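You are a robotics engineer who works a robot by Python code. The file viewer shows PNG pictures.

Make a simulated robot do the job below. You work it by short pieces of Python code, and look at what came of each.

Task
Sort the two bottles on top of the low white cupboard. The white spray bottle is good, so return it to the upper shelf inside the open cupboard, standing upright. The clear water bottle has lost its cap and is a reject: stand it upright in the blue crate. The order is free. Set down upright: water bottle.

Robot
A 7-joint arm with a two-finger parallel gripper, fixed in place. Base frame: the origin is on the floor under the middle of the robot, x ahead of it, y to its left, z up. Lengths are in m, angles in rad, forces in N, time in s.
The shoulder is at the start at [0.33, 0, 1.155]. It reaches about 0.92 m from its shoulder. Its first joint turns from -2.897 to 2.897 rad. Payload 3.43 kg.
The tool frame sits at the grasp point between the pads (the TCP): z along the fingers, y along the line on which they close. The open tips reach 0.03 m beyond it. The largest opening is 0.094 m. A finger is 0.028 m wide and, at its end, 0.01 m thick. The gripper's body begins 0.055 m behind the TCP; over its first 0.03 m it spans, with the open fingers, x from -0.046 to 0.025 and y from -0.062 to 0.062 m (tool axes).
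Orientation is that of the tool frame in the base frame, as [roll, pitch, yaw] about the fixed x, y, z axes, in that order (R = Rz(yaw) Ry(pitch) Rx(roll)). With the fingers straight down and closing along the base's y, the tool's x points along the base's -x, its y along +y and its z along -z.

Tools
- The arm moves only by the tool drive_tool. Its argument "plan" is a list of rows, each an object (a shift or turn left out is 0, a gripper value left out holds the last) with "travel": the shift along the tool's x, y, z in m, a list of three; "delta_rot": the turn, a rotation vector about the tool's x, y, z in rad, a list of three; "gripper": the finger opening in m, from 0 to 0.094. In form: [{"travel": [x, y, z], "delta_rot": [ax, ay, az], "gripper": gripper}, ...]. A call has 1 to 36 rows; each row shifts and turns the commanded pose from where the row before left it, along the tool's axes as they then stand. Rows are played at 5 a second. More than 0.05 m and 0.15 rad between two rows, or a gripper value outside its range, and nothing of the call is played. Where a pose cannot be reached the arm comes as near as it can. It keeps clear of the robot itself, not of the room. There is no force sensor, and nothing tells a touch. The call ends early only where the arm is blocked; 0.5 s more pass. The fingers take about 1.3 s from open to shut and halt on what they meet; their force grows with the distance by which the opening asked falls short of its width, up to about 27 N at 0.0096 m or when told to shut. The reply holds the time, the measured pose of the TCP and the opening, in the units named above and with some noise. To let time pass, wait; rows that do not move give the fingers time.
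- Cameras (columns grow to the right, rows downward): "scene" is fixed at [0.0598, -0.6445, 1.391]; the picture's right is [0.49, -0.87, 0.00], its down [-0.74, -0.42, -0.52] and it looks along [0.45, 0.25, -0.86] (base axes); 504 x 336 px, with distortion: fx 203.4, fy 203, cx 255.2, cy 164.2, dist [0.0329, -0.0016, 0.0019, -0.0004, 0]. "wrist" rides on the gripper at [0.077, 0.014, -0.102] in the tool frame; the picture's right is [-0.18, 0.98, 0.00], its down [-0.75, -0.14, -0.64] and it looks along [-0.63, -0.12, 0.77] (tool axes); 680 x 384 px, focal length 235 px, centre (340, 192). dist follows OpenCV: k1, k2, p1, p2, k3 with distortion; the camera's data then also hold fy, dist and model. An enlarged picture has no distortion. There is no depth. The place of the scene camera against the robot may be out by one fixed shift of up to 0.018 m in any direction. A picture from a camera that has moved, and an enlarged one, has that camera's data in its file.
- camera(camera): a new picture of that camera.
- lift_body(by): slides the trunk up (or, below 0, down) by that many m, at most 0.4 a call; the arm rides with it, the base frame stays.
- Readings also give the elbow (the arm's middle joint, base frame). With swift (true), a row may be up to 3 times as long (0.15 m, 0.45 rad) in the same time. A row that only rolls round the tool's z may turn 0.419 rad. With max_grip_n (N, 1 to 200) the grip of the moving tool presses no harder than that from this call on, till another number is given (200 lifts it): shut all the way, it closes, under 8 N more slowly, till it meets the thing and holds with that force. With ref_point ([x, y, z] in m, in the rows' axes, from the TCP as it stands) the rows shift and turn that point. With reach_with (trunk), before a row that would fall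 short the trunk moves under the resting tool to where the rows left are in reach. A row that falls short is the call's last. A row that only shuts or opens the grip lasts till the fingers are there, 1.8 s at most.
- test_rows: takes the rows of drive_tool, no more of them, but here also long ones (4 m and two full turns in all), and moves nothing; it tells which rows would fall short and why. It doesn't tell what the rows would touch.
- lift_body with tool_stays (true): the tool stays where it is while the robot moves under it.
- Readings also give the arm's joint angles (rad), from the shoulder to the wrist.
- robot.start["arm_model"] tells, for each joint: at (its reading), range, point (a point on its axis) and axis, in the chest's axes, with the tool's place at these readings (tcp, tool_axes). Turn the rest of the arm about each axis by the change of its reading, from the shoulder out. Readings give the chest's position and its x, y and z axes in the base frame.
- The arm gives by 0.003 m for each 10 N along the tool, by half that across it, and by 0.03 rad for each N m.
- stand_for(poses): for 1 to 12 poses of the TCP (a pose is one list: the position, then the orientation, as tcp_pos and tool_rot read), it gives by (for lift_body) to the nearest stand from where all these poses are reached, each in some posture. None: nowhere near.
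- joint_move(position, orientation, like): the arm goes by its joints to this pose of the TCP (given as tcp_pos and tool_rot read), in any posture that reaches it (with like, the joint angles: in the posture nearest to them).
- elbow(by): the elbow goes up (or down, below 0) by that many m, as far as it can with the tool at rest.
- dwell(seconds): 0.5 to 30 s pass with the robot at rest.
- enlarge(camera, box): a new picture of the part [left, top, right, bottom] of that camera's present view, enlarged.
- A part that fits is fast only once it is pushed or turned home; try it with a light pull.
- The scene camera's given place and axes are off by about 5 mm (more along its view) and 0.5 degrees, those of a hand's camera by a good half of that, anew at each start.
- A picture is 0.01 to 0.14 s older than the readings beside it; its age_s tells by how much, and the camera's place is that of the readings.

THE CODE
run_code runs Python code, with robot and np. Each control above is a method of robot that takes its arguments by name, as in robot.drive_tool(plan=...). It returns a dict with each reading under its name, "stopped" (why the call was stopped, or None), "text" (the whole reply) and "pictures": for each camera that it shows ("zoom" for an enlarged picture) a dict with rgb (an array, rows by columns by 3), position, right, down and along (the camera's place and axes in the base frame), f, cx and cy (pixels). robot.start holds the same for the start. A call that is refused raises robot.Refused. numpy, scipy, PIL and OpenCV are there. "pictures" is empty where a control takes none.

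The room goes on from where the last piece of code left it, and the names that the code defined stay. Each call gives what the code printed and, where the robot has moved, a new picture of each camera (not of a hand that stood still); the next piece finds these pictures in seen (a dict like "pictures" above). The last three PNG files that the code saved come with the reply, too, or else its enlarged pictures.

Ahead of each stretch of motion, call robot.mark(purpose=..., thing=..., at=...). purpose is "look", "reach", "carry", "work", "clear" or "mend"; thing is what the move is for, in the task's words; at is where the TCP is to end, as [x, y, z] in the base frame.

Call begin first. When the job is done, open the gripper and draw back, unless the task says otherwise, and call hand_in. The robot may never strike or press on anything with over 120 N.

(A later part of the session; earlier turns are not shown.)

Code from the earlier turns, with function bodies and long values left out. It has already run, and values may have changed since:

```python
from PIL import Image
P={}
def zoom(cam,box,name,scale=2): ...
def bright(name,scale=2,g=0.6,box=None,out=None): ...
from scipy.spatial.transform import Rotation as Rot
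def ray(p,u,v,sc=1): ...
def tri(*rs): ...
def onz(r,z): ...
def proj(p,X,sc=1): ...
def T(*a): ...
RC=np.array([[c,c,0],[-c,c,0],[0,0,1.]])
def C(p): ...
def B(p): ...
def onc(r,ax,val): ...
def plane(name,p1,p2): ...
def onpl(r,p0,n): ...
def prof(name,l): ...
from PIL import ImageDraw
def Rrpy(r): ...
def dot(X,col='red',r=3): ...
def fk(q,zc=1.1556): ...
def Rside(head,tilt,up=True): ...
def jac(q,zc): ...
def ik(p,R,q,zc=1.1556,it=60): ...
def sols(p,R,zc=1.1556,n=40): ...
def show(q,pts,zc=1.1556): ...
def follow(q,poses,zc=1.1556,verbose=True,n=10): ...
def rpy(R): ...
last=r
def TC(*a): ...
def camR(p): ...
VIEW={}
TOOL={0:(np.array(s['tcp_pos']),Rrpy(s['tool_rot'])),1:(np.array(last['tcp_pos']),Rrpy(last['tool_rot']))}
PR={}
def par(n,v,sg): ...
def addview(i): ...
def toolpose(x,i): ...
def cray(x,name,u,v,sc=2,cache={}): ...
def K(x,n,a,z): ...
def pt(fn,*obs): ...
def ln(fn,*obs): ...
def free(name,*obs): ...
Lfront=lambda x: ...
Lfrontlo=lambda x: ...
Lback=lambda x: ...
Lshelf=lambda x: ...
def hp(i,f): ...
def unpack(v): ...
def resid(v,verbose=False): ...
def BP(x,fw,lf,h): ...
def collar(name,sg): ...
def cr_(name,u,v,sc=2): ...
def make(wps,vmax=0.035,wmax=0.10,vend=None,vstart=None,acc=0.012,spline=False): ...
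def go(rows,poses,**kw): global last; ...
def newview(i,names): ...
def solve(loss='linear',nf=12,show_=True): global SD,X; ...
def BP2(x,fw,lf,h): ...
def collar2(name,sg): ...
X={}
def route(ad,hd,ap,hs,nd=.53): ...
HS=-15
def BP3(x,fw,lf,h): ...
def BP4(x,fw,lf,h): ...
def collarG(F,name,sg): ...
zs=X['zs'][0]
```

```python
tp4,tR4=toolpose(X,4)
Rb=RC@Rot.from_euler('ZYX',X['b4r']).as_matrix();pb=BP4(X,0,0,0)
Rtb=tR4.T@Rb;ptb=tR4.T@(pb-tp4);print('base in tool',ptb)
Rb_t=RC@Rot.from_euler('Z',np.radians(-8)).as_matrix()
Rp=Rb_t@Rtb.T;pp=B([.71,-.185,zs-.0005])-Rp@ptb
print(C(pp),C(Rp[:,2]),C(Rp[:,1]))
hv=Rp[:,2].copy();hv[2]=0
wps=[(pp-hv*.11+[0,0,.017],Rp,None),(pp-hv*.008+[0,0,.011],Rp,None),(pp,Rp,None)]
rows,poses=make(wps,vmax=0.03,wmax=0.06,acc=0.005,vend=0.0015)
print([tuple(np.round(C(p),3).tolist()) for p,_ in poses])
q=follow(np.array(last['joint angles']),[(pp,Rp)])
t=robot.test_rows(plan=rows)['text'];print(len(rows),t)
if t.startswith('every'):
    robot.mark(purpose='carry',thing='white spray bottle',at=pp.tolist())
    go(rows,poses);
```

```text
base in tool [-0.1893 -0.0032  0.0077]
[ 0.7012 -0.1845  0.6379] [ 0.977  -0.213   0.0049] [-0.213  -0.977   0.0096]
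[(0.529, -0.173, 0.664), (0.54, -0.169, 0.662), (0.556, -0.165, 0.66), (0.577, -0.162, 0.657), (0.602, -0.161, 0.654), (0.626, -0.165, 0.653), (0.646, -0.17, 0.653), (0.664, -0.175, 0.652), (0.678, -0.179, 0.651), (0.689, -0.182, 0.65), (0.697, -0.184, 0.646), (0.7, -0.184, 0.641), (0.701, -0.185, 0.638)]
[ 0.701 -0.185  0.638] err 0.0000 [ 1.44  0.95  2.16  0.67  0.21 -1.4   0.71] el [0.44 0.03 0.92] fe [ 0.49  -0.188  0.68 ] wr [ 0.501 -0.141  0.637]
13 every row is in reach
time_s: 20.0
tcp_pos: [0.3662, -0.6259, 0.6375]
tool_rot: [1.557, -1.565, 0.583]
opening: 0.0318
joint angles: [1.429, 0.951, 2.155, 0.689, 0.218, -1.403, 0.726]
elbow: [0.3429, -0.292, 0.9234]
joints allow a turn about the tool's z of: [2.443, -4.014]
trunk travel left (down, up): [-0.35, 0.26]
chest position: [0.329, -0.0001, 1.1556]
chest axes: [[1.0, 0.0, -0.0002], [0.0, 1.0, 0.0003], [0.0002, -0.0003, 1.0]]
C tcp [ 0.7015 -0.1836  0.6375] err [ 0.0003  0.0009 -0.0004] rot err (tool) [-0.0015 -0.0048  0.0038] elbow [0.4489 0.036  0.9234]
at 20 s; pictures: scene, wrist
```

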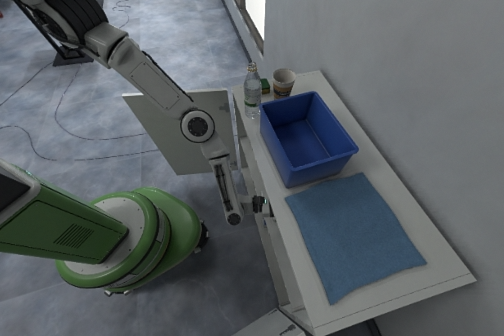

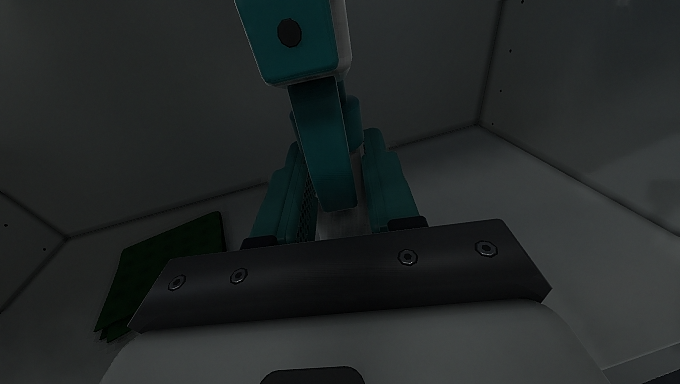

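```python
P['w5']=seen['wrist'];newview(5,['w5'])
pr=pp-hv*.165+[0,0,.035]
rows,poses=make([(pp-hv*.07+[0,0,.002],Rp,None),(pr,Rside(-17,3),None)],vmax=0.035,acc=0.01)
rows=[{'gripper':0.07}]+rows
t=robot.test_rows(plan=rows)['text'];print(len(rows),t)
if t.startswith('every'):
    robot.mark(purpose='clear',thing='white spray bottle',at=pr.tolist())
    go(rows,poses);
```

```text
10 every row is in reach
time_s: 23.3
tcp_pos: [0.2769, -0.4874, 0.673]
tool_rot: [3.099, -1.523, -1.038]
opening: 0.0694
joint angles: [1.356, 1.094, 2.346, 1.45, 0.101, -1.944, 0.735]
elbow: [0.3692, -0.3165, 0.9642]
joints allow a turn about the tool's z of: [2.443, -4.538]
trunk travel left (down, up): [-0.35, 0.26]
chest position: [0.3289, 0.0001, 1.1548]
chest axes: [[1.0, 0.0, -0.0001], [0.0, 1.0, 0.0001], [0.0001, -0.0001, 1.0]]
C tcp [ 0.5404 -0.1488  0.673 ] err [0.0004 0.0005 0.0001] rot err (tool) [ 0.0015  0.0046 -0.0021] elbow [0.4849 0.0373 0.9642]
at 23 s; pictures: scene, wrist
```

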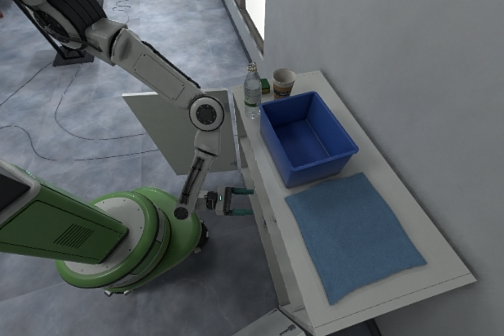

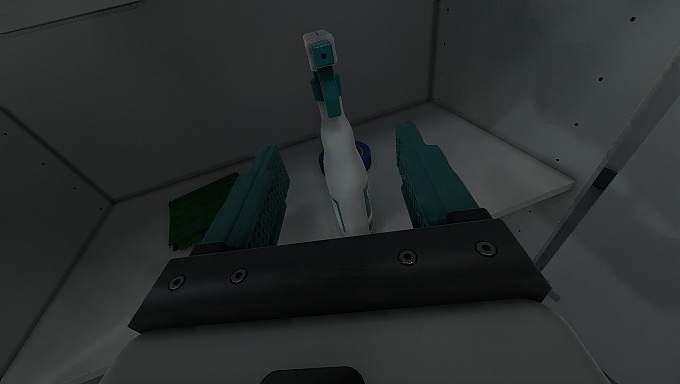

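```python
P['w6']=seen['wrist'];P['s6']=seen['scene'];newview(6,['w6','w6a'])
zoom('wrist',[270,20,420,245],'w6a');bright('w6a')
def cproj(name,Xp,sc=2):
    p=P[name]
    if name in VIEW:
        i=VIEW[name];p0,R=TOOL[i];p2,R2=toolpose(X,i)
        o=p2+R2@(R.T@(p['position']-p0)+X['wp']);M=R2@Rot.from_rotvec(X['wr']).as_matrix()@R.T
    else: o=p['position']+X['sp'];M=Rot.from_rotvec(X['sr']).as_matrix()
    return proj(p,p['position']+M.T@(Xp-o),sc)
im=Image.open('w6a.png').convert('RGB');d=ImageDraw.Draw(im)
for f_ in [(X['noz'][0],0,X['noz'][1]),X['trig'],X['trig']*[1,-1,1],X['lab'][:3],X['lab2'][:3],X['lab2'][[0,1,3]],X['lab'][[0,1,3]]]:
    u,v=cproj('w6a',B([.71,-.185,zs])+Rb_t@np.array(f_));d.ellipse([u-3,v-3,u+3,v+3],fill='red')
im.save('w6a.png')
zoom('scene',[228,56,284,124],'s6a');bright('s6a',g=0.8)
zoom('scene',[250,85,365,195],'s6b');bright('s6b',g=0.7)
```

```text
w6a 401.2 331.5 293.5 (384, 680, 3)
Traceback (most recent call last):
  File "code37", line 13, in <module>
    u,v=cproj('w6a',B([.71,-.185,zs])+Rb_t@np.array(f_));d.ellipse([u-3,v-3,u+3,v+3],fill='red')
        ~~~~~^^^^^^^^^^^^^^^^^^^^^^^^^^^^^^^^^^^^^^^^^^^
  File "code37", line 7, in cproj
    i=VIEW[name];p0,R=TOOL[i];p2,R2=toolpose(X,i)
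                                    ~~~~~~~~^^^^^
  File "code16", line 15, in toolpose
    p,R=TOOL[i];return p+x['vp%d'%i],Rot.from_rotvec(x['vr%d'%i]).as_matrix()@R
                         ~^^^^^^^^^^
KeyError: 'vp6'
at 23 s; pictures: w6a.png
```

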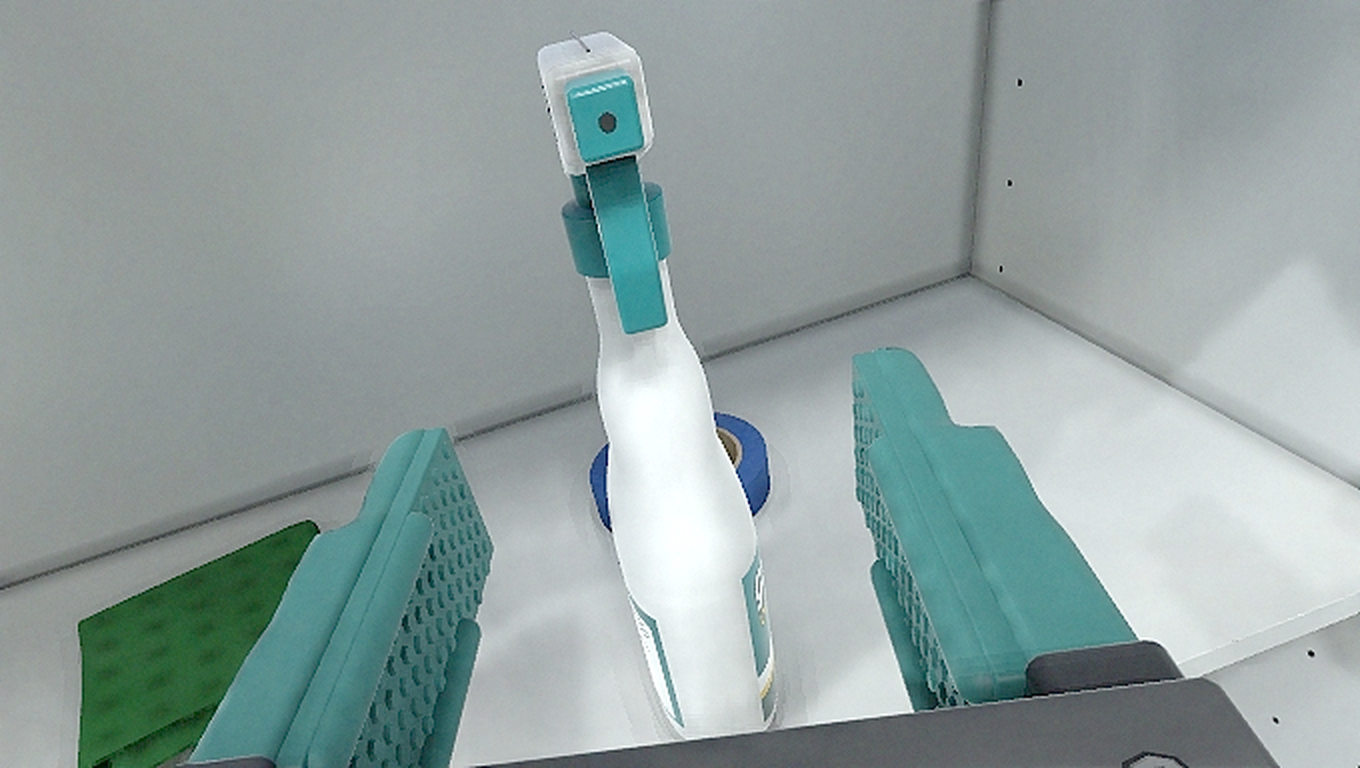

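```python
def fillX():
    for n,(a,_) in PR.items():
        if n not in X: X[n]=a.copy()
fillX()
im=Image.open('w6a.png').convert('RGB');d=ImageDraw.Draw(im)
for f_ in [(X['noz'][0],0,X['noz'][1]),X['trig'],X['trig']*[1,-1,1],X['lab'][:3],X['lab2'][:3],X['lab2'][[0,1,3]],X['lab'][[0,1,3]]]:
    u,v=cproj('w6a',B([.71,-.185,zs])+Rb_t@np.array(f_));d.ellipse([u-3,v-3,u+3,v+3],fill='red')
im.save('w6a.png')
zoom('scene',[228,56,284,124],'s6a');bright('s6a',g=0.8)
zoom('scene',[250,85,365,195],'s6b');bright('s6b',g=0.7)
```

```text
s6a 999.9 247.9 529.6 (332, 504, 3)
s6b 613.7 95.5 238.7 (332, 504, 3)
at 23 s; pictures: w6a.png, s6a.png, s6b.png
```

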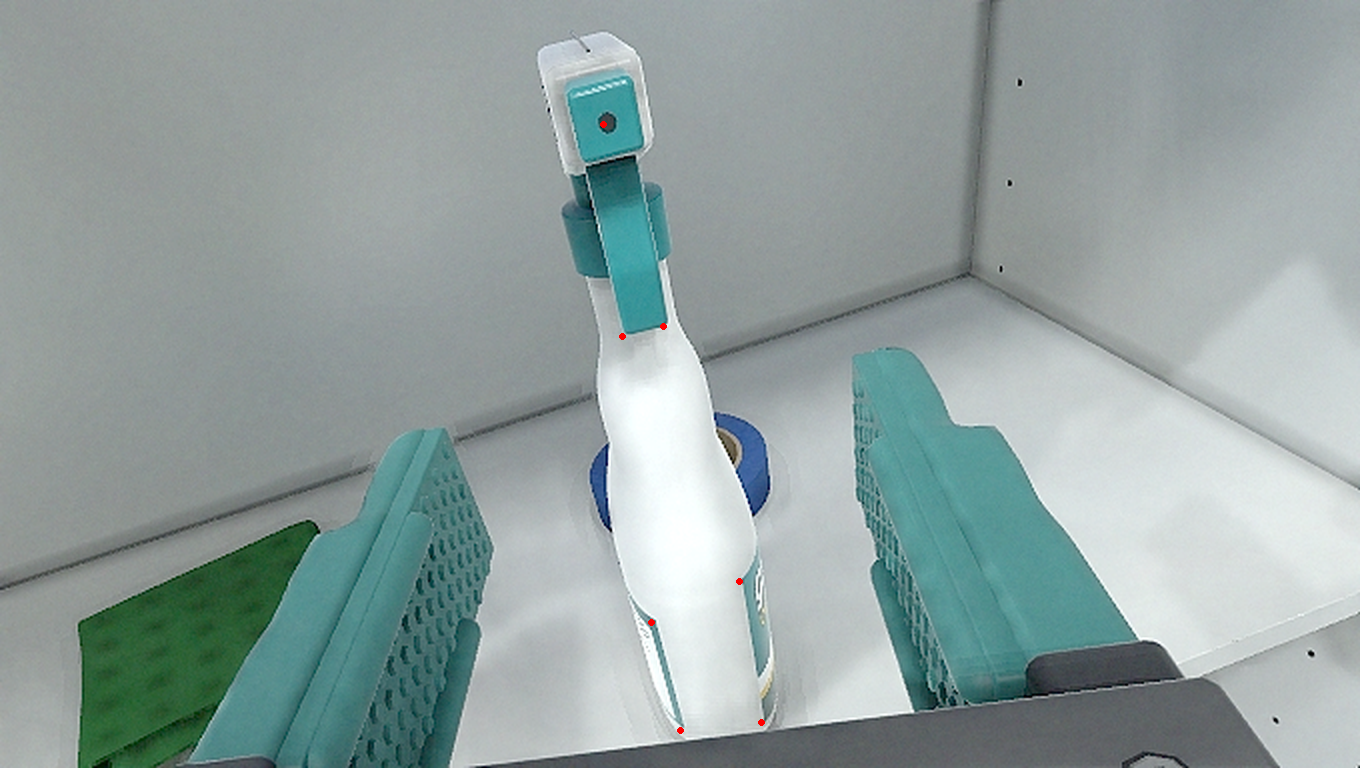

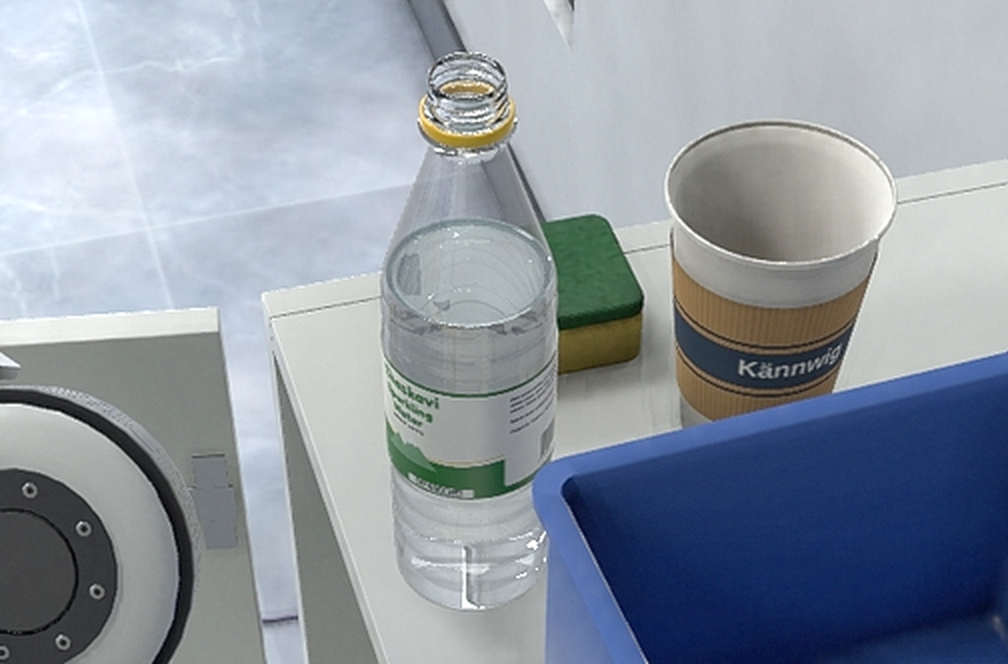

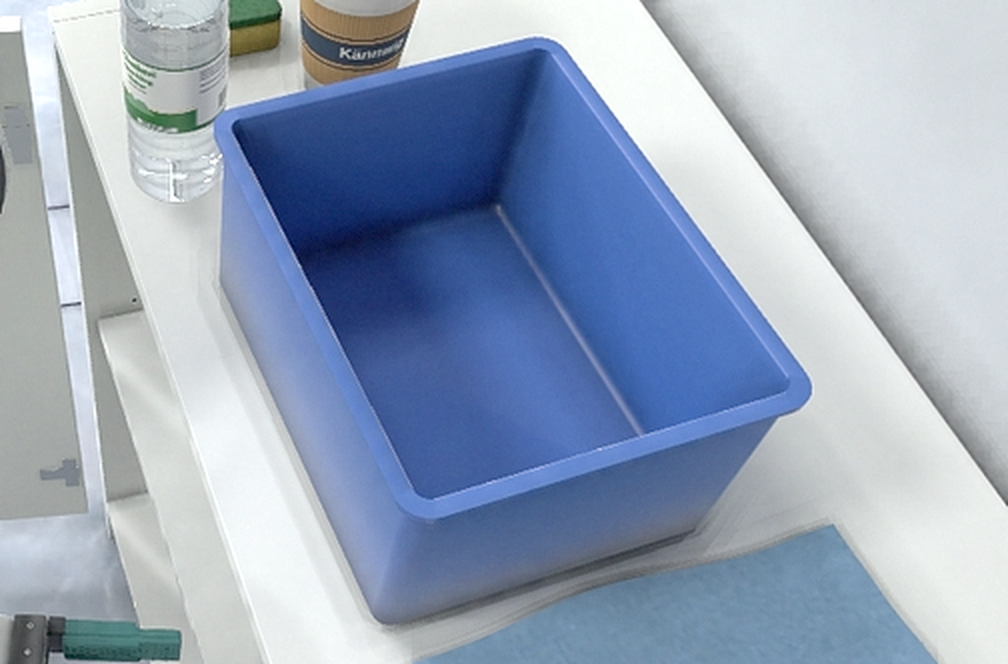

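```python
zt=X['zt'][0]
print('mouth now',C(onz(cr_('s6a',468,72),1.0154)))
def plane2(name,p1,p2):
    o,d1=cr_(name,*p1);_,d2=cr_(name,*p2);n=np.cross(d1,d2);n/=np.linalg.norm(n);return C(o),C(n)
pl=[plane2('s6a',(383,320),(396,540)),plane2('s6a',(558,300),(554,450)),plane2('zw2',(818,470),(845,660)),plane2('zw2',(955,460),(1003,630))]
A=[];b=[];c0=np.array([0.654,0.158,0.89])
for o,n in pl:
    n=n*np.sign(n@(c0-o));A.append([n[0],n[1],-1]); b.append(n@o-n[2]*0.89)
print('axis,r',np.linalg.lstsq(np.array(A),np.array(b),rcond=None)[0])
ax=np.array([.6545,.1576,0]);cam=C(cr_('s6a',0,0)[0]); vd=ax-cam; vd[2]=0; vd/=np.linalg.norm(vd); sd=np.array([vd[1],-vd[0],0])
for l in ([(428,72),(420,115),(419,125),(432,153),(405,215),(385,270),(382,300),(385,360),(396,560)],[(508,72),(516,113),(505,150),(535,210),(555,262),(558,300)]):
    print([ (round(float(Xx[2]-zt),3),round(float((Xx-ax)@sd),4)) for Xx in [onpl(cr_('s6a',u,v),ax,vd) for u,v in l]])
print('rim inner',[C(onz(cr_('s6b',u,v),.9315)) for u,v in [(234,124),(548,50),(793,388),(424,500)]])
print('cup',C(onz(cr_('s6a',780,190),.93)))
qn=np.array(last['joint angles'])
def wroute(hd,tl,h):
    Rw=Rside(hd,tl);pw=B([.6545,.1576,zt+h]);hv_=Rw[:,2]
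    return [(B([.535,-.15,.80]),Rside(-15,18),0.094),(B([.54,-.04,.93]),Rside(hd/2-5,tl-3),0.094),(pw-hv_*.11+[0,0,-.01],Rw,0.094)],pw,Rw
for hd,tl in [(0,35),(15,35),(15,40),(25,40),(-10,40)]:
    w,pw,Rw=wroute(hd,tl,.128)
    rows,poses=make(w+[(pw,Rw,None),(pw+[0,0,.16],Rw,None),(B([.78,-.06,zt+.288]),Rside(0,tl),None),(B([.78,-.06,zt+.132]),Rside(0,tl),None)],vmax=0.049,wmax=.14,acc=.05)
    print((hd,tl),len(rows),robot.test_rows(plan=rows[:36])['text'])
    q=qn.copy();qs_=[];es=[]
    for p,R in poses: q,e,_=ik(p,R,q);qs_.append(q);es.append(e)
    qs_=np.array(qs_);print('  min',qs_.min(0).round(2),'max',qs_.max(0).round(2),max(es))
```

```text
mouth now [0.655  0.159  1.0154]
axis,r [0.6558 0.1616 0.0316]
[(0.216, -0.0126), (0.201, -0.0157), (0.198, -0.0161), (0.187, -0.0121), (0.164, -0.0219), (0.142, -0.0298), (0.13, -0.0314), (0.104, -0.0315), (0.003, -0.0315)]
[(0.216, 0.013), (0.202, 0.0157), (0.188, 0.0122), (0.166, 0.0226), (0.145, 0.03), (0.129, 0.0315)]
rim inner [array([0.6601, 0.0576, 0.9315]), array([0.8488, 0.067 , 0.9315]), array([ 0.8612, -0.1806,  0.9315]), array([ 0.6729, -0.1909,  0.9315])]
cup [0.7827 0.1869 0.93  ]
(0, 35) 26 would fall short: row 10, 11 (row 10: the arm would meet the robot's body; short by 0.041 m and 0.017 rad; another posture of the arm reaches the last pose; with reach_with the robot looks for a place from which the rows are in reach)
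  min [-0.05  1.17  1.51  1.59 -1.03 -2.01  0.68] max [ 1.32  2.16  2.32  2.57  0.04 -1.27  1.47] 0.10136946307180353
(15, 35) 25 every row is in reach
  min [ 0.08  1.18  1.56  1.59 -1.11 -2.01  0.63] max [ 1.32  2.16  2.32  2.53  0.04 -1.34  1.48] 8.270392656712565e-05
(15, 40) 25 every row is in reach
  min [ 0.04  1.18  1.47  1.59 -1.16 -2.01  0.77] max [ 1.32  2.06  2.32  2.51  0.04 -1.34  1.58] 4.714300826545436e-06
(25, 40) 25 every row is in reach
  min [ 0.14  1.18  1.53  1.59 -1.22 -2.01  0.64] max [ 1.32  2.09  2.32  2.39  0.04 -1.33  1.57] 4.825763942369534e-06
(-10, 40) 26 would fall short: row 9, 10, 11 (row 9: joint 4 at its end (1 is at the shoulder); short by 0.02 m and 0.0 rad; another posture of the arm reaches the last pose; with reach_with the robot looks for a place from which the rows are in reach)
  min [-0.2   1.17  1.48  1.59 -1.14 -1.96  0.77] max [ 1.32  2.16  2.32  2.57  0.04 -1.02  1.55] 0.11950372443301643
at 23 s; pictures: scene, wrist
```

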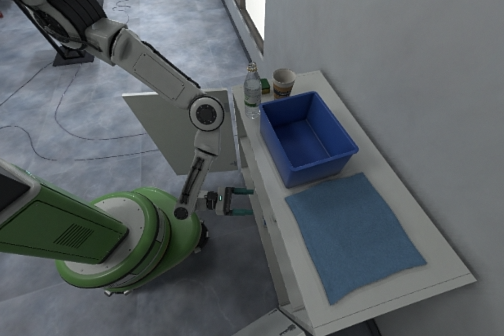

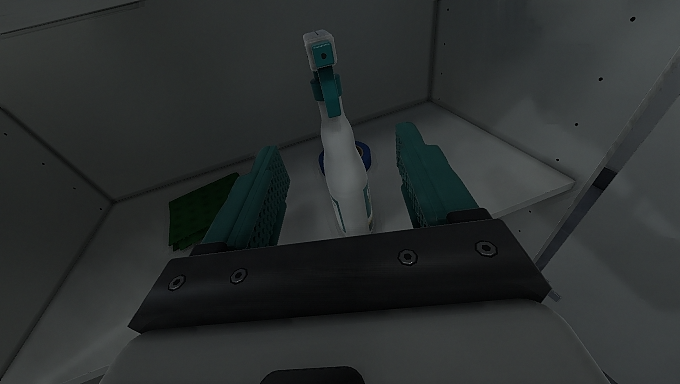

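```python
def boxd(p,lo,hi): return np.linalg.norm(np.maximum(0,np.maximum(np.array(lo)-p,p-np.array(hi))))
OB={'cup':([.608,-.55,0],[1.04,.35,.80]),'crate':([.65,-.2,.8],[.875,.08,.932]),'water':([.623,.127,.8],[.687,.191,1.016]),'door':([.17,.35,.1],[.6,.42,.80])}
def clear(q0,poses,obs=OB):
    q=q0.copy();best={k:9 for k in obs};qs_=[];em=0
    for p,R in poses:
        q,e,_=ik(p,R,q);em=max(em,e);qs_.append(q);_,_,pts,axs=fk(q);fe=pts[4]+axs[4]*((pts[5]-pts[4])@axs[4])
        for A_,B_ in [(pts[1],pts[3]),(pts[3],fe),(fe,pts[5]+axs[5]*.02)]:
            for t in np.linspace(0,1,8):
                for k,(lo,hi) in obs.items(): best[k]=min(best[k],boxd(C(A_+(B_-A_)*t),lo,hi))
    qs_=np.array(qs_);print('axis clearance',{k:round(float(v),3) for k,v in best.items()},'ik',round(em,4),qs_.min(0).round(2),qs_.max(0).round(2));return q
Rw=Rside(20,37);hw=Rw[:,2].copy();hw[2]=0;hw/=np.linalg.norm(hw)
pw=B([.655,.159,zt+.118])-hw*.004
ppw=pw-Rw[:,2]*.095
w=[(B([.538,-.155,.79]),Rside(-16,18),0.094),(B([.545,-.05,.915]),Rside(2,33),0.094),(ppw,Rw,0.094)]
rows,poses=make(w,vmax=0.04,wmax=0.12,acc=0.01)
clear(qn,poses)
print([tuple(np.round(C(p),3).tolist()) for p,_ in poses])
t=robot.test_rows(plan=rows+[{'travel':[0,0,.095]},{'travel':(Rw.T@[0,0,.16]).tolist()}])['text'];print(len(rows),t)
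```

```text
axis clearance {'cup': 0.192, 'crate': 0.152, 'water': 0.108, 'door': 0.338} ik 0.0 [ 0.42  1.12  1.8   1.49 -0.97 -2.01  0.69] [ 1.34  1.85  2.34  2.47  0.08 -1.91  0.92]
[(0.54, -0.15, 0.681), (0.539, -0.152, 0.7), (0.539, -0.154, 0.727), (0.538, -0.155, 0.764), (0.538, -0.154, 0.803), (0.539, -0.137, 0.838), (0.54, -0.112, 0.867), (0.542, -0.083, 0.893), (0.545, -0.051, 0.915), (0.549, -0.017, 0.933), (0.555, 0.018, 0.949), (0.561, 0.05, 0.96), (0.567, 0.076, 0.968), (0.572, 0.098, 0.972), (0.576, 0.115, 0.974), (0.579, 0.126, 0.975), (0.58, 0.132, 0.976)]
17 every row is in reach
at 23 s; pictures: scene, wrist
```

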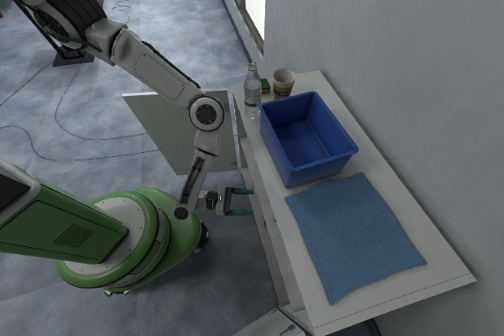

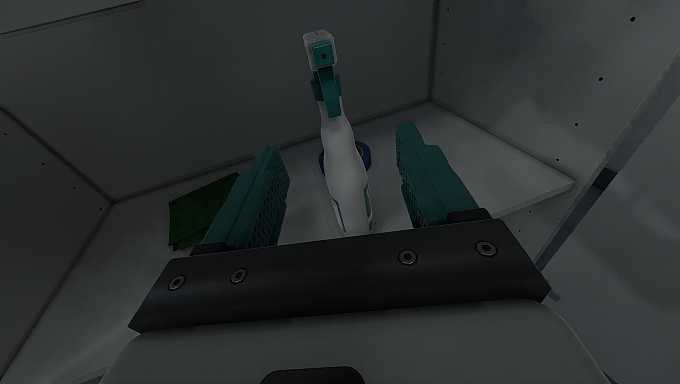

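```python
for w in ([(B([.538,-.155,.79]),Rside(-16,18),0.094),(B([.545,-.05,.915]),Rside(2,33),0.094),(ppw,Rw,0.094)],
          [(B([.535,-.185,.78]),Rside(-14,18),0.094),(B([.54,-.11,.91]),Rside(0,33),0.094),(ppw,Rw,0.094)]):
    rows,poses=make(w,vmax=0.04,wmax=0.12,acc=0.01)
    clear(qn,poses);q=qn.copy()
    for p,R in poses:
        q,e,pts=ik(p,R,q);print(np.round(C(pts[3]),3),round(boxd(C(pts[3]),*OB['water']),3),end='; ')
    print(robot.test_rows(plan=rows+[{'travel':[0,0,.095]},{'travel':(Rw.T@[0,0,.16]).tolist()}])['text'])
```

```text
axis clearance {'cup': 0.192, 'crate': 0.152, 'water': 0.108, 'door': 0.338} ik 0.0 [ 0.42  1.12  1.8   1.49 -0.97 -2.01  0.69] [ 1.34  1.85  2.34  2.47  0.08 -1.91  0.92]
[0.492 0.039 0.971] 0.157; [0.505 0.041 0.988] 0.146; [0.522 0.045 1.014] 0.131; [0.54  0.053 1.046] 0.115; [0.557 0.066 1.077] 0.109; [0.571 0.086 1.101] 0.108; [0.583 0.109 1.118] 0.111; [0.591 0.129 1.138] 0.126; [0.595 0.145 1.169] 0.156; [0.599 0.169 1.193] 0.178; [0.601 0.202 1.209] 0.195; [0.6   0.236 1.221] 0.211; [0.597 0.265 1.231] 0.229; [0.592 0.29  1.238] 0.245; [0.588 0.308 1.244] 0.259; [0.584 0.32  1.247] 0.268; [0.582 0.327 1.249] 0.273; every row is in reach
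axis clearance {'cup': 0.193, 'crate': 0.158, 'water': 0.113, 'door': 0.338} ik 0.0 [ 0.42  1.11  1.79  1.48 -0.99 -2.01  0.7 ] [ 1.35  1.85  2.33  2.47  0.08 -1.9   0.98]
[0.49  0.038 0.969] 0.16; [0.499 0.035 0.984] 0.154; [0.511 0.034 1.007] 0.145; [0.527 0.038 1.036] 0.132; [0.543 0.048 1.064] 0.122; [0.558 0.064 1.088] 0.115; [0.571 0.084 1.107] 0.113; [0.581 0.103 1.128] 0.122; [0.587 0.116 1.163] 0.152; [0.593 0.139 1.187] 0.174; [0.597 0.169 1.205] 0.19; [0.6   0.204 1.216] 0.202; [0.599 0.238 1.225] 0.216; [0.596 0.267 1.233] 0.232; [0.592 0.291 1.239] 0.247; [0.588 0.309 1.244] 0.259; [0.584 0.321 1.247] 0.268; [0.582 0.327 1.249] 0.272; every row is in reach
at 23 s; pictures: scene, wrist
```

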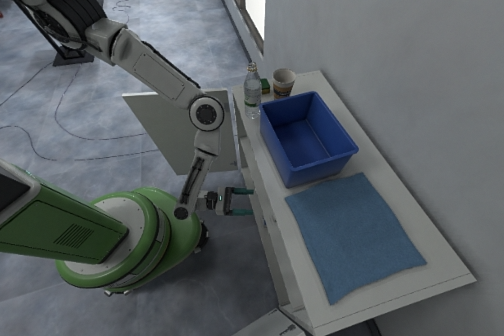

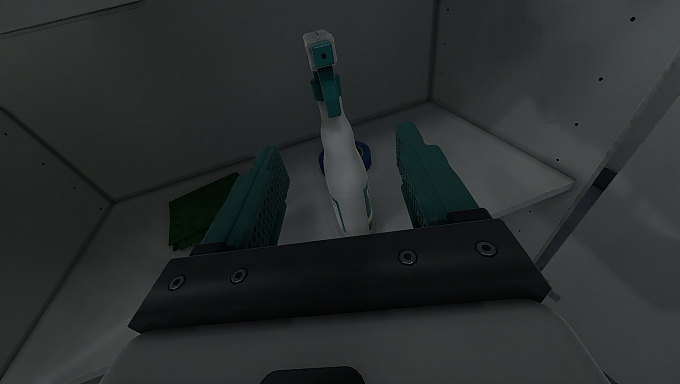

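```python
w=[(B([.535,-.19,.80]),Rside(-17,10),0.094),(B([.542,-.125,.945]),Rside(-4,25),0.094),(ppw,Rw,0.094)]
rows,poses=make(w,vmax=0.04,wmax=0.12,acc=0.01)
clear(qn,poses);q=qn.copy();dm=9;em=0
for p,R in poses:
    q,e,pts=ik(p,R,q);dm=min(dm,np.linalg.norm(C(pts[3])-[.655,.159,1.016]));em=max(em,e)
t=robot.test_rows(plan=rows+[{'travel':[0,0,.095]},{'travel':(Rw.T@[0,0,.16]).tolist()}])['text'];print(dm,em,t)
if t.startswith('every') and dm>.145:
    robot.mark(purpose='reach',thing='clear water bottle',at=pw.tolist())
    go(rows,poses);
```

```text
axis clearance {'cup': 0.193, 'crate': 0.162, 'water': 0.138, 'door': 0.338} ik 0.0003 [ 0.43  1.11  1.82  1.47 -0.99 -2.01  0.69] [ 1.36  1.87  2.34  2.47  0.09 -1.91  0.96]
0.17418658241672458 0.0003431749178300352 every row is in reach
time_s: 27.5
tcp_pos: [0.5025, -0.3178, 0.9748]
tool_rot: [3.132, -0.925, -0.434]
opening: 0.0938
joint angles: [0.501, 2.004, 1.925, 2.466, -1.035, -1.777, 0.592]
elbow: [0.6126, -0.1966, 1.2977]
joints allow a turn about the tool's z of: [0.349, -3.665]
trunk travel left (down, up): [-0.35, 0.26]
chest position: [0.329, 0.0002, 1.1554]
chest axes: [[1.0, 0.0, -0.0002], [0.0, 1.0, 0.0], [0.0002, 0.0, 1.0]]
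C tcp [0.58   0.1306 0.9748] err [ 0.0001 -0.0011 -0.0008] rot err (tool) [-0.0077 -0.     -0.0014] elbow [0.5722 0.2942 1.2977]
at 27 s; pictures: scene, wrist
```

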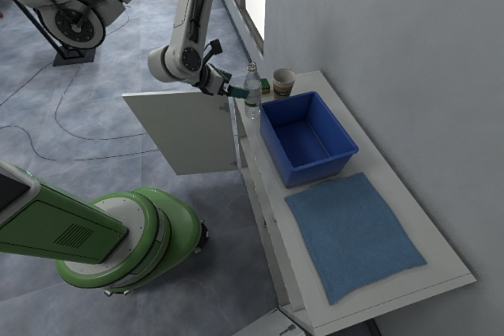

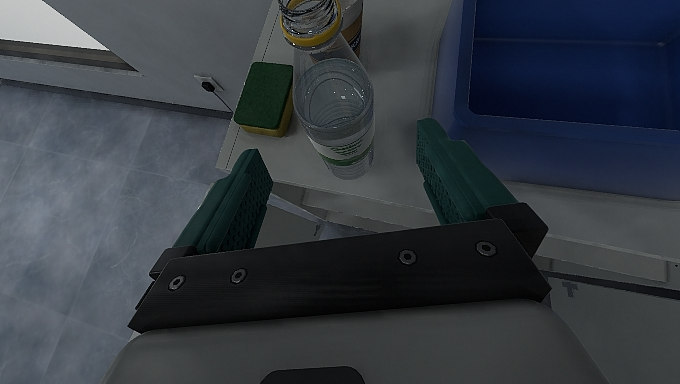

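```python
P['w7']=seen['wrist'];P['s7']=seen['scene'];newview(7,['w7','w7a']);fillX()
zoom('wrist',[230,0,500,200],'w7a');bright('w7a')
im=Image.open('w7a.png').convert('RGB');d=ImageDraw.Draw(im)
def circ(name,c0,r_,col='red'):
    for t in np.linspace(0,2*np.pi,40):
        u,v=cproj(name,B(np.array(c0)+[r_*np.cos(t),r_*np.sin(t),0]));d.ellipse([u-2,v-2,u+2,v+2],fill=col)
for h,r_ in((.215,.0126),(.2,.016),(.125,.0315),(.008,.0315)): circ('w7a',[.655,.159,zt+h],r_)
u,v=cproj('w7a',B([.6601,.0576,.9315]));d.ellipse([u-4,v-4,u+4,v+4],fill='lime')
im.save('ov.png')
```

```text
w7a 451.4 292.0 368.6 (384, 680, 3)
at 27 s; pictures: w7a.png, ov.png
```

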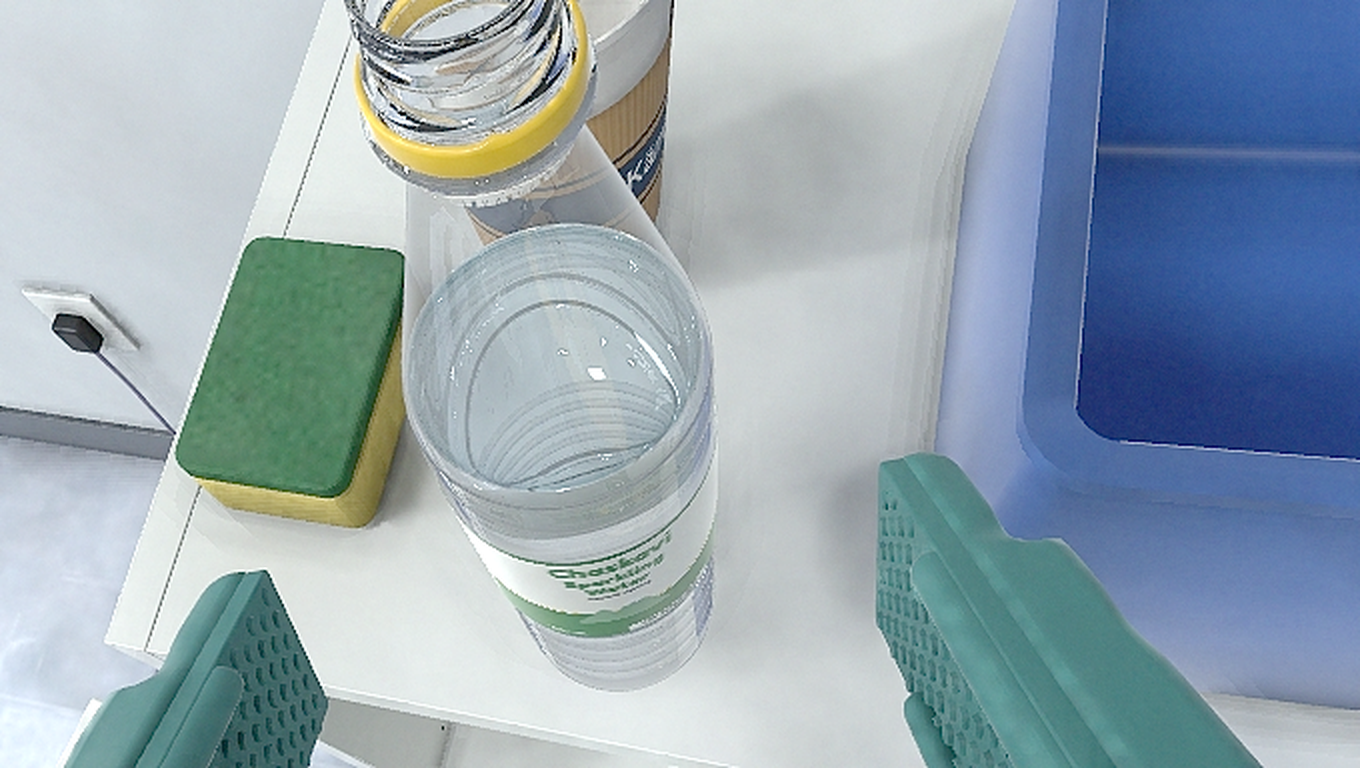

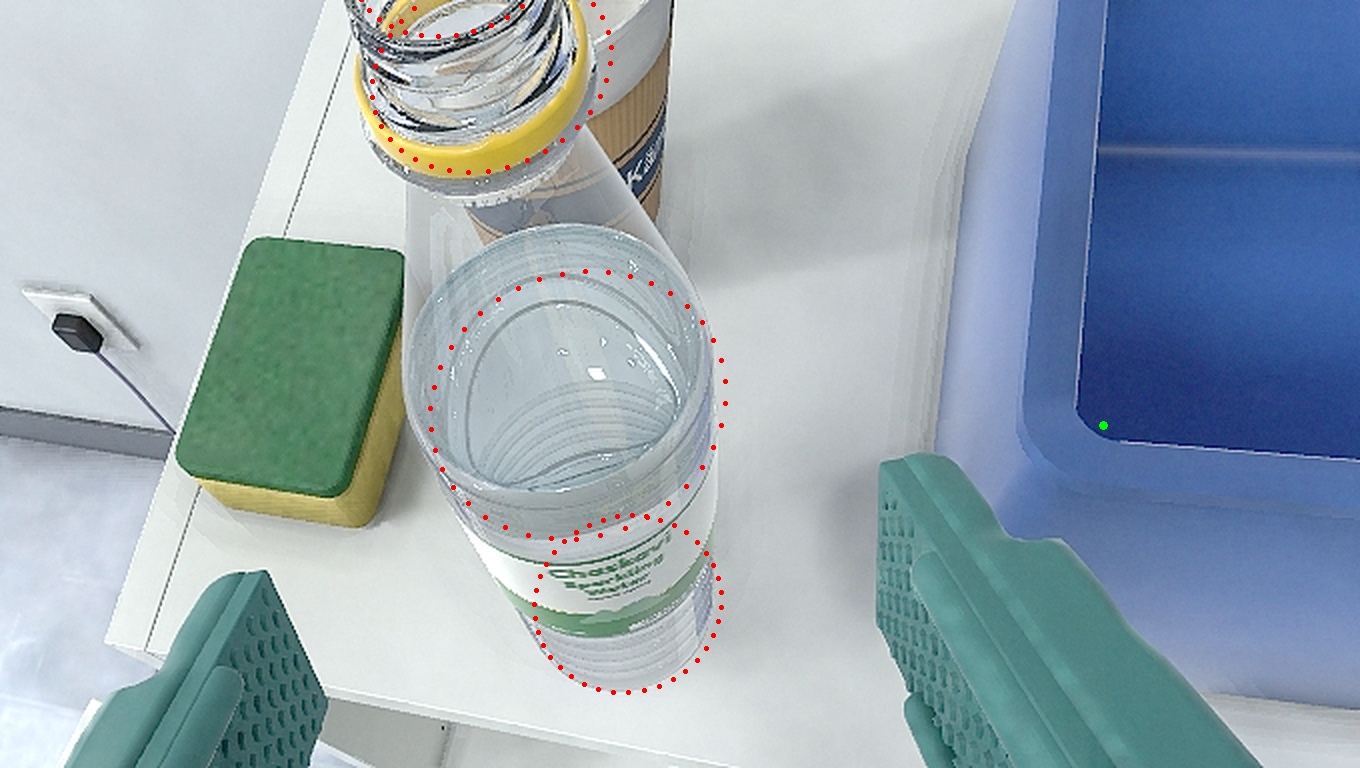

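```python
pw=B([.6547,.161,zt+.118])-hw*.004
rows,poses=make([(pw,Rw,None)],vmax=0.03,acc=0.008)
rows.append({'gripper':0.0})
t=robot.test_rows(plan=rows)['text'];print(t)
if t.startswith('every'):
    robot.mark(purpose='reach',thing='clear water bottle',at=pw.tolist())
    go(rows,poses,max_grip_n=18);
```

```text
every row is in reach
time_s: 30.8
tcp_pos: [0.5726, -0.3467, 0.9175]
tool_rot: [3.138, -0.924, -0.436]
opening: 0.0654
joint angles: [0.374, 1.894, 2.053, 2.307, -0.784, -1.632, 0.761]
elbow: [0.6492, -0.1665, 1.2572]
joints allow a turn about the tool's z of: [1.047, -4.363]
trunk travel left (down, up): [-0.35, 0.26]
chest position: [0.3301, -0.0, 1.1557]
chest axes: [[1.0, 0.0, -0.0001], [0.0, 1.0, 0.0001], [0.0001, -0.0001, 1.0]]
C tcp [0.65   0.1597 0.9175] err [-0.0009  0.0001 -0.0009] rot err (tool) [-0.0033 -0.001  -0.0002] elbow [0.5768 0.3413 1.2572]
at 31 s; pictures: scene, wrist
```

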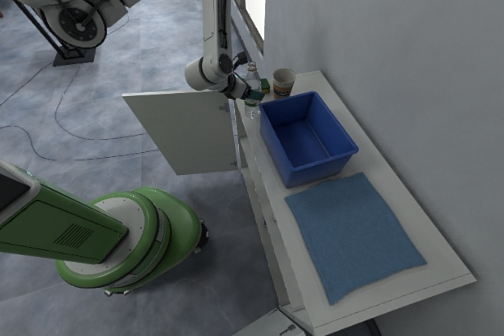

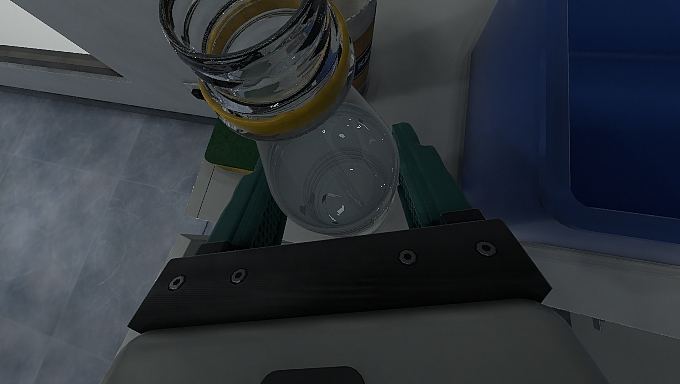

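```python
P['w8']=seen['wrist'];P['s8']=seen['scene'];newview(8,['w8','w8a']);fillX()
zoom('wrist',[140,0,500,260],'w8a');bright('w8a')
zoom('scene',[220,50,290,125],'s8a');bright('s8a',g=.8)
qn=np.array(last['joint angles'])
Rc=Rside(-12,37);hc=Rc[:,2].copy();hc[2]=0;hc/=np.linalg.norm(hc)
ZF=zt+.004
pc=B([.785,-.068,ZF+.118])-hc*.004
gw=C(pw);zup=.9315+.118+.03
w=[(B([gw[0]+.002,gw[1],gw[2]+.09]),Rw,None),(B([gw[0]+.012,gw[1]-.015,zup-.005]),Rside(18,37),None),(B([.72,.04,zup+.01]),Rside(3,37),None),(B([C(pc)[0]-.008,C(pc)[1]+.012,zup-.008]),Rside(-11,37),None),(pc+[0,0,.08],Rc,None),(pc+[0,0,.02],Rc,None)]
rows,poses=make(w,vmax=0.03,wmax=0.08,acc=0.005,vend=.002)
clear(qn,poses,{k:OB[k] for k in('cup','crate')})
print([tuple(np.round(C(p),3).tolist()) for p,_ in poses])
print(len(rows),robot.test_rows(plan=rows)['text'])
```

```text
w8a 347.2 369.5 283.6 (384, 680, 3)
s8a 907.8 252.6 507.0 (332, 504, 3)
axis clearance {'cup': 0.25, 'crate': 0.125} ik 0.0 [ 0.17  1.78  1.63  1.74 -1.14 -1.63  0.77] [ 0.62  2.16  2.04  2.33 -0.74 -1.15  1.59]
[(0.651, 0.16, 0.925), (0.651, 0.16, 0.935), (0.651, 0.16, 0.951), (0.652, 0.16, 0.971), (0.652, 0.16, 0.996), (0.654, 0.159, 1.024), (0.657, 0.154, 1.052), (0.665, 0.142, 1.076), (0.678, 0.118, 1.083), (0.692, 0.092, 1.087), (0.705, 0.067, 1.089), (0.719, 0.042, 1.089), (0.733, 0.016, 1.088), (0.747, -0.009, 1.086), (0.761, -0.034, 1.081), (0.774, -0.056, 1.07), (0.778, -0.063, 1.046), (0.78, -0.066, 1.024), (0.781, -0.067, 1.004), (0.781, -0.067, 0.987), (0.781, -0.067, 0.972), (0.781, -0.067, 0.961), (0.781, -0.067, 0.952), (0.781, -0.067, 0.946), (0.781, -0.067, 0.942)]
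25 every row is in reach
at 31 s; pictures: scene, wrist, w8a.png, s8a.png
```

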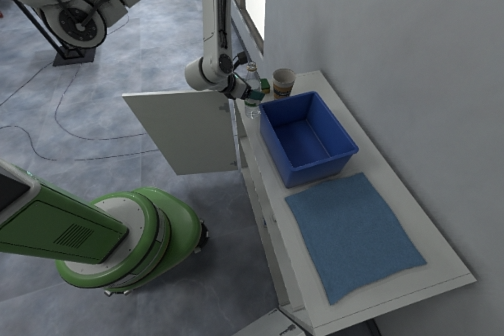

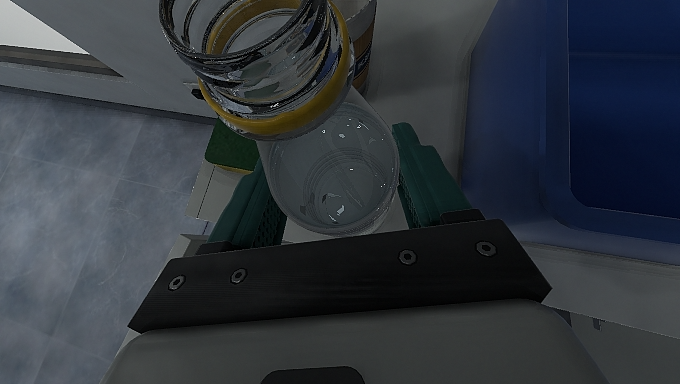

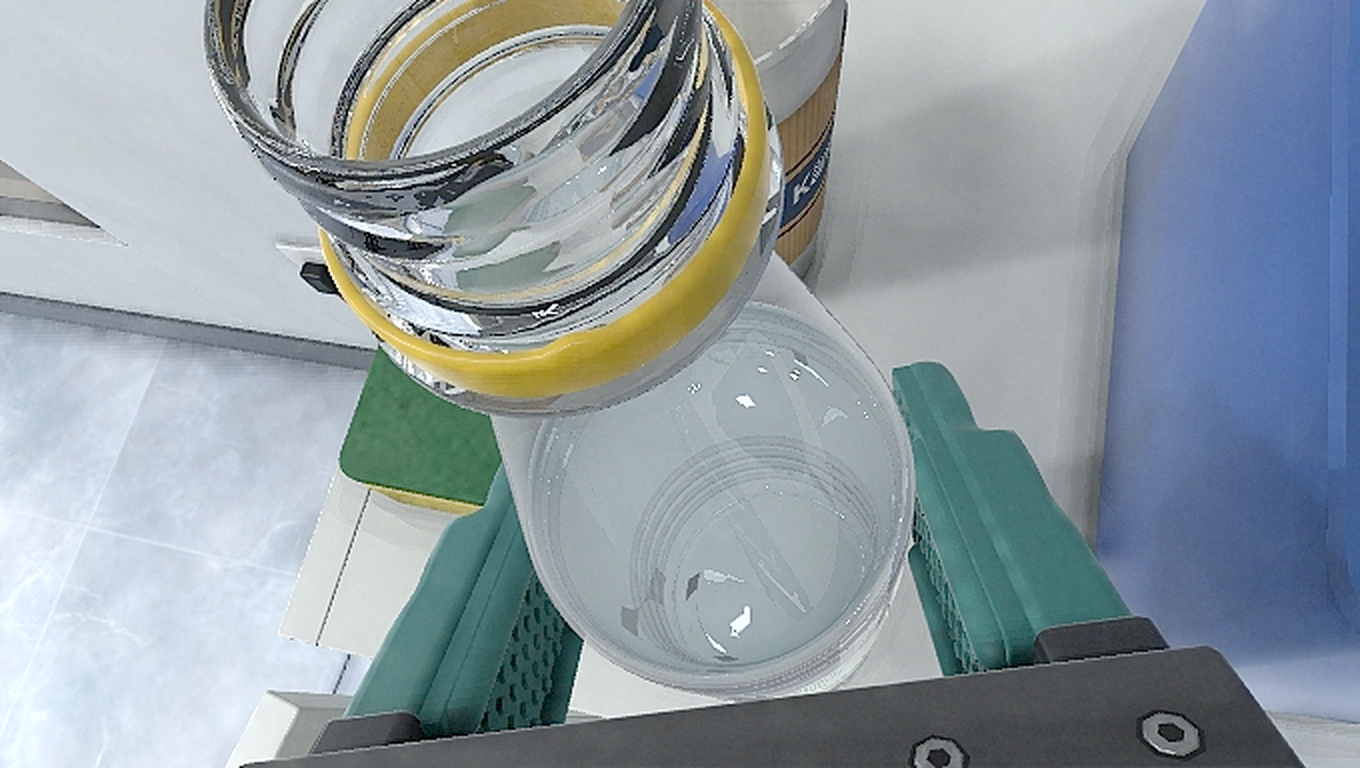

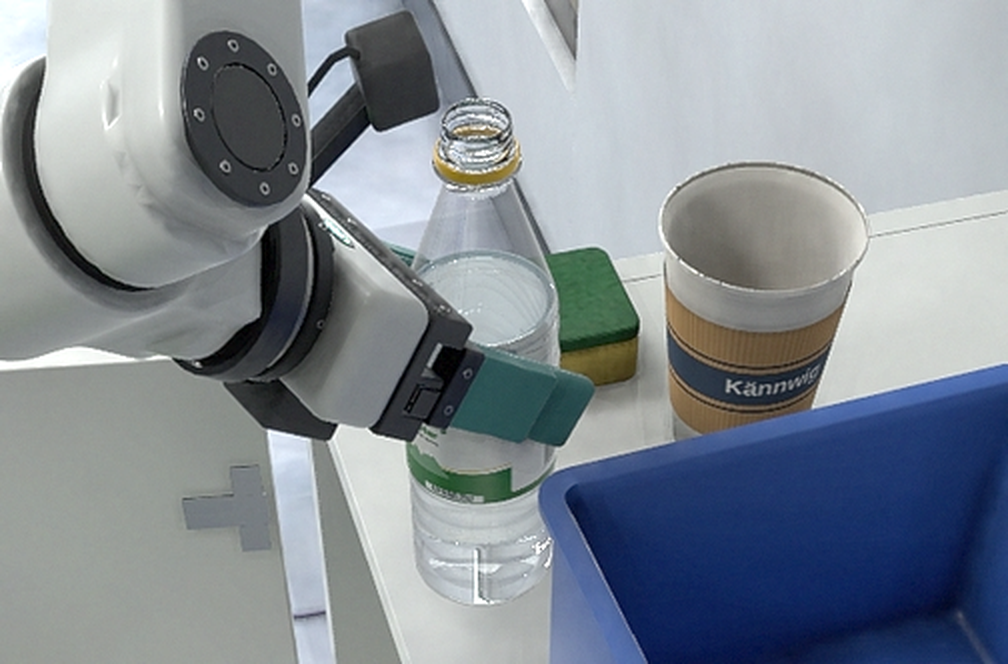

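```python
robot.mark(purpose='carry',thing='clear water bottle',at=pc.tolist())
go(rows,poses);
P['w9']=robot.camera(camera='wrist')['pictures']['wrist'];newview(9,['w9','w9a']);fillX()
zoom('wrist',[140,0,500,260],'w9a');bright('w9a')
zoom('scene',[250,65,365,190],'s9a');bright('s9a',g=.7)
```

```text
time_s: 36.7
tcp_pos: [0.5039, -0.6007, 0.9439]
tool_rot: [-3.14, -0.925, -0.995]
opening: 0.0653
joint angles: [0.552, 1.616, 1.71, 1.752, -0.651, -1.272, 1.613]
elbow: [0.6267, -0.2231, 1.1631]
joints allow a turn about the tool's z of: [1.92, -5.934]
trunk travel left (down, up): [-0.35, 0.26]
chest position: [0.3306, 0.0003, 1.1534]
chest axes: [[1.0, 0.0, -0.0002], [0.0, 1.0, 0.0002], [0.0002, -0.0002, 1.0]]
C tcp [ 0.7811 -0.0684  0.9439] err [-0.     -0.0013  0.0015] rot err (tool) [ 0.0015 -0.      0.0001] elbow [0.6009 0.2854 1.1631]
w9a 347.2 369.5 283.6 (384, 680, 3)
s9a 540.8 114.2 263.0 (332, 504, 3)
at 37 s; pictures: scene, wrist, w9a.png, s9a.png
```

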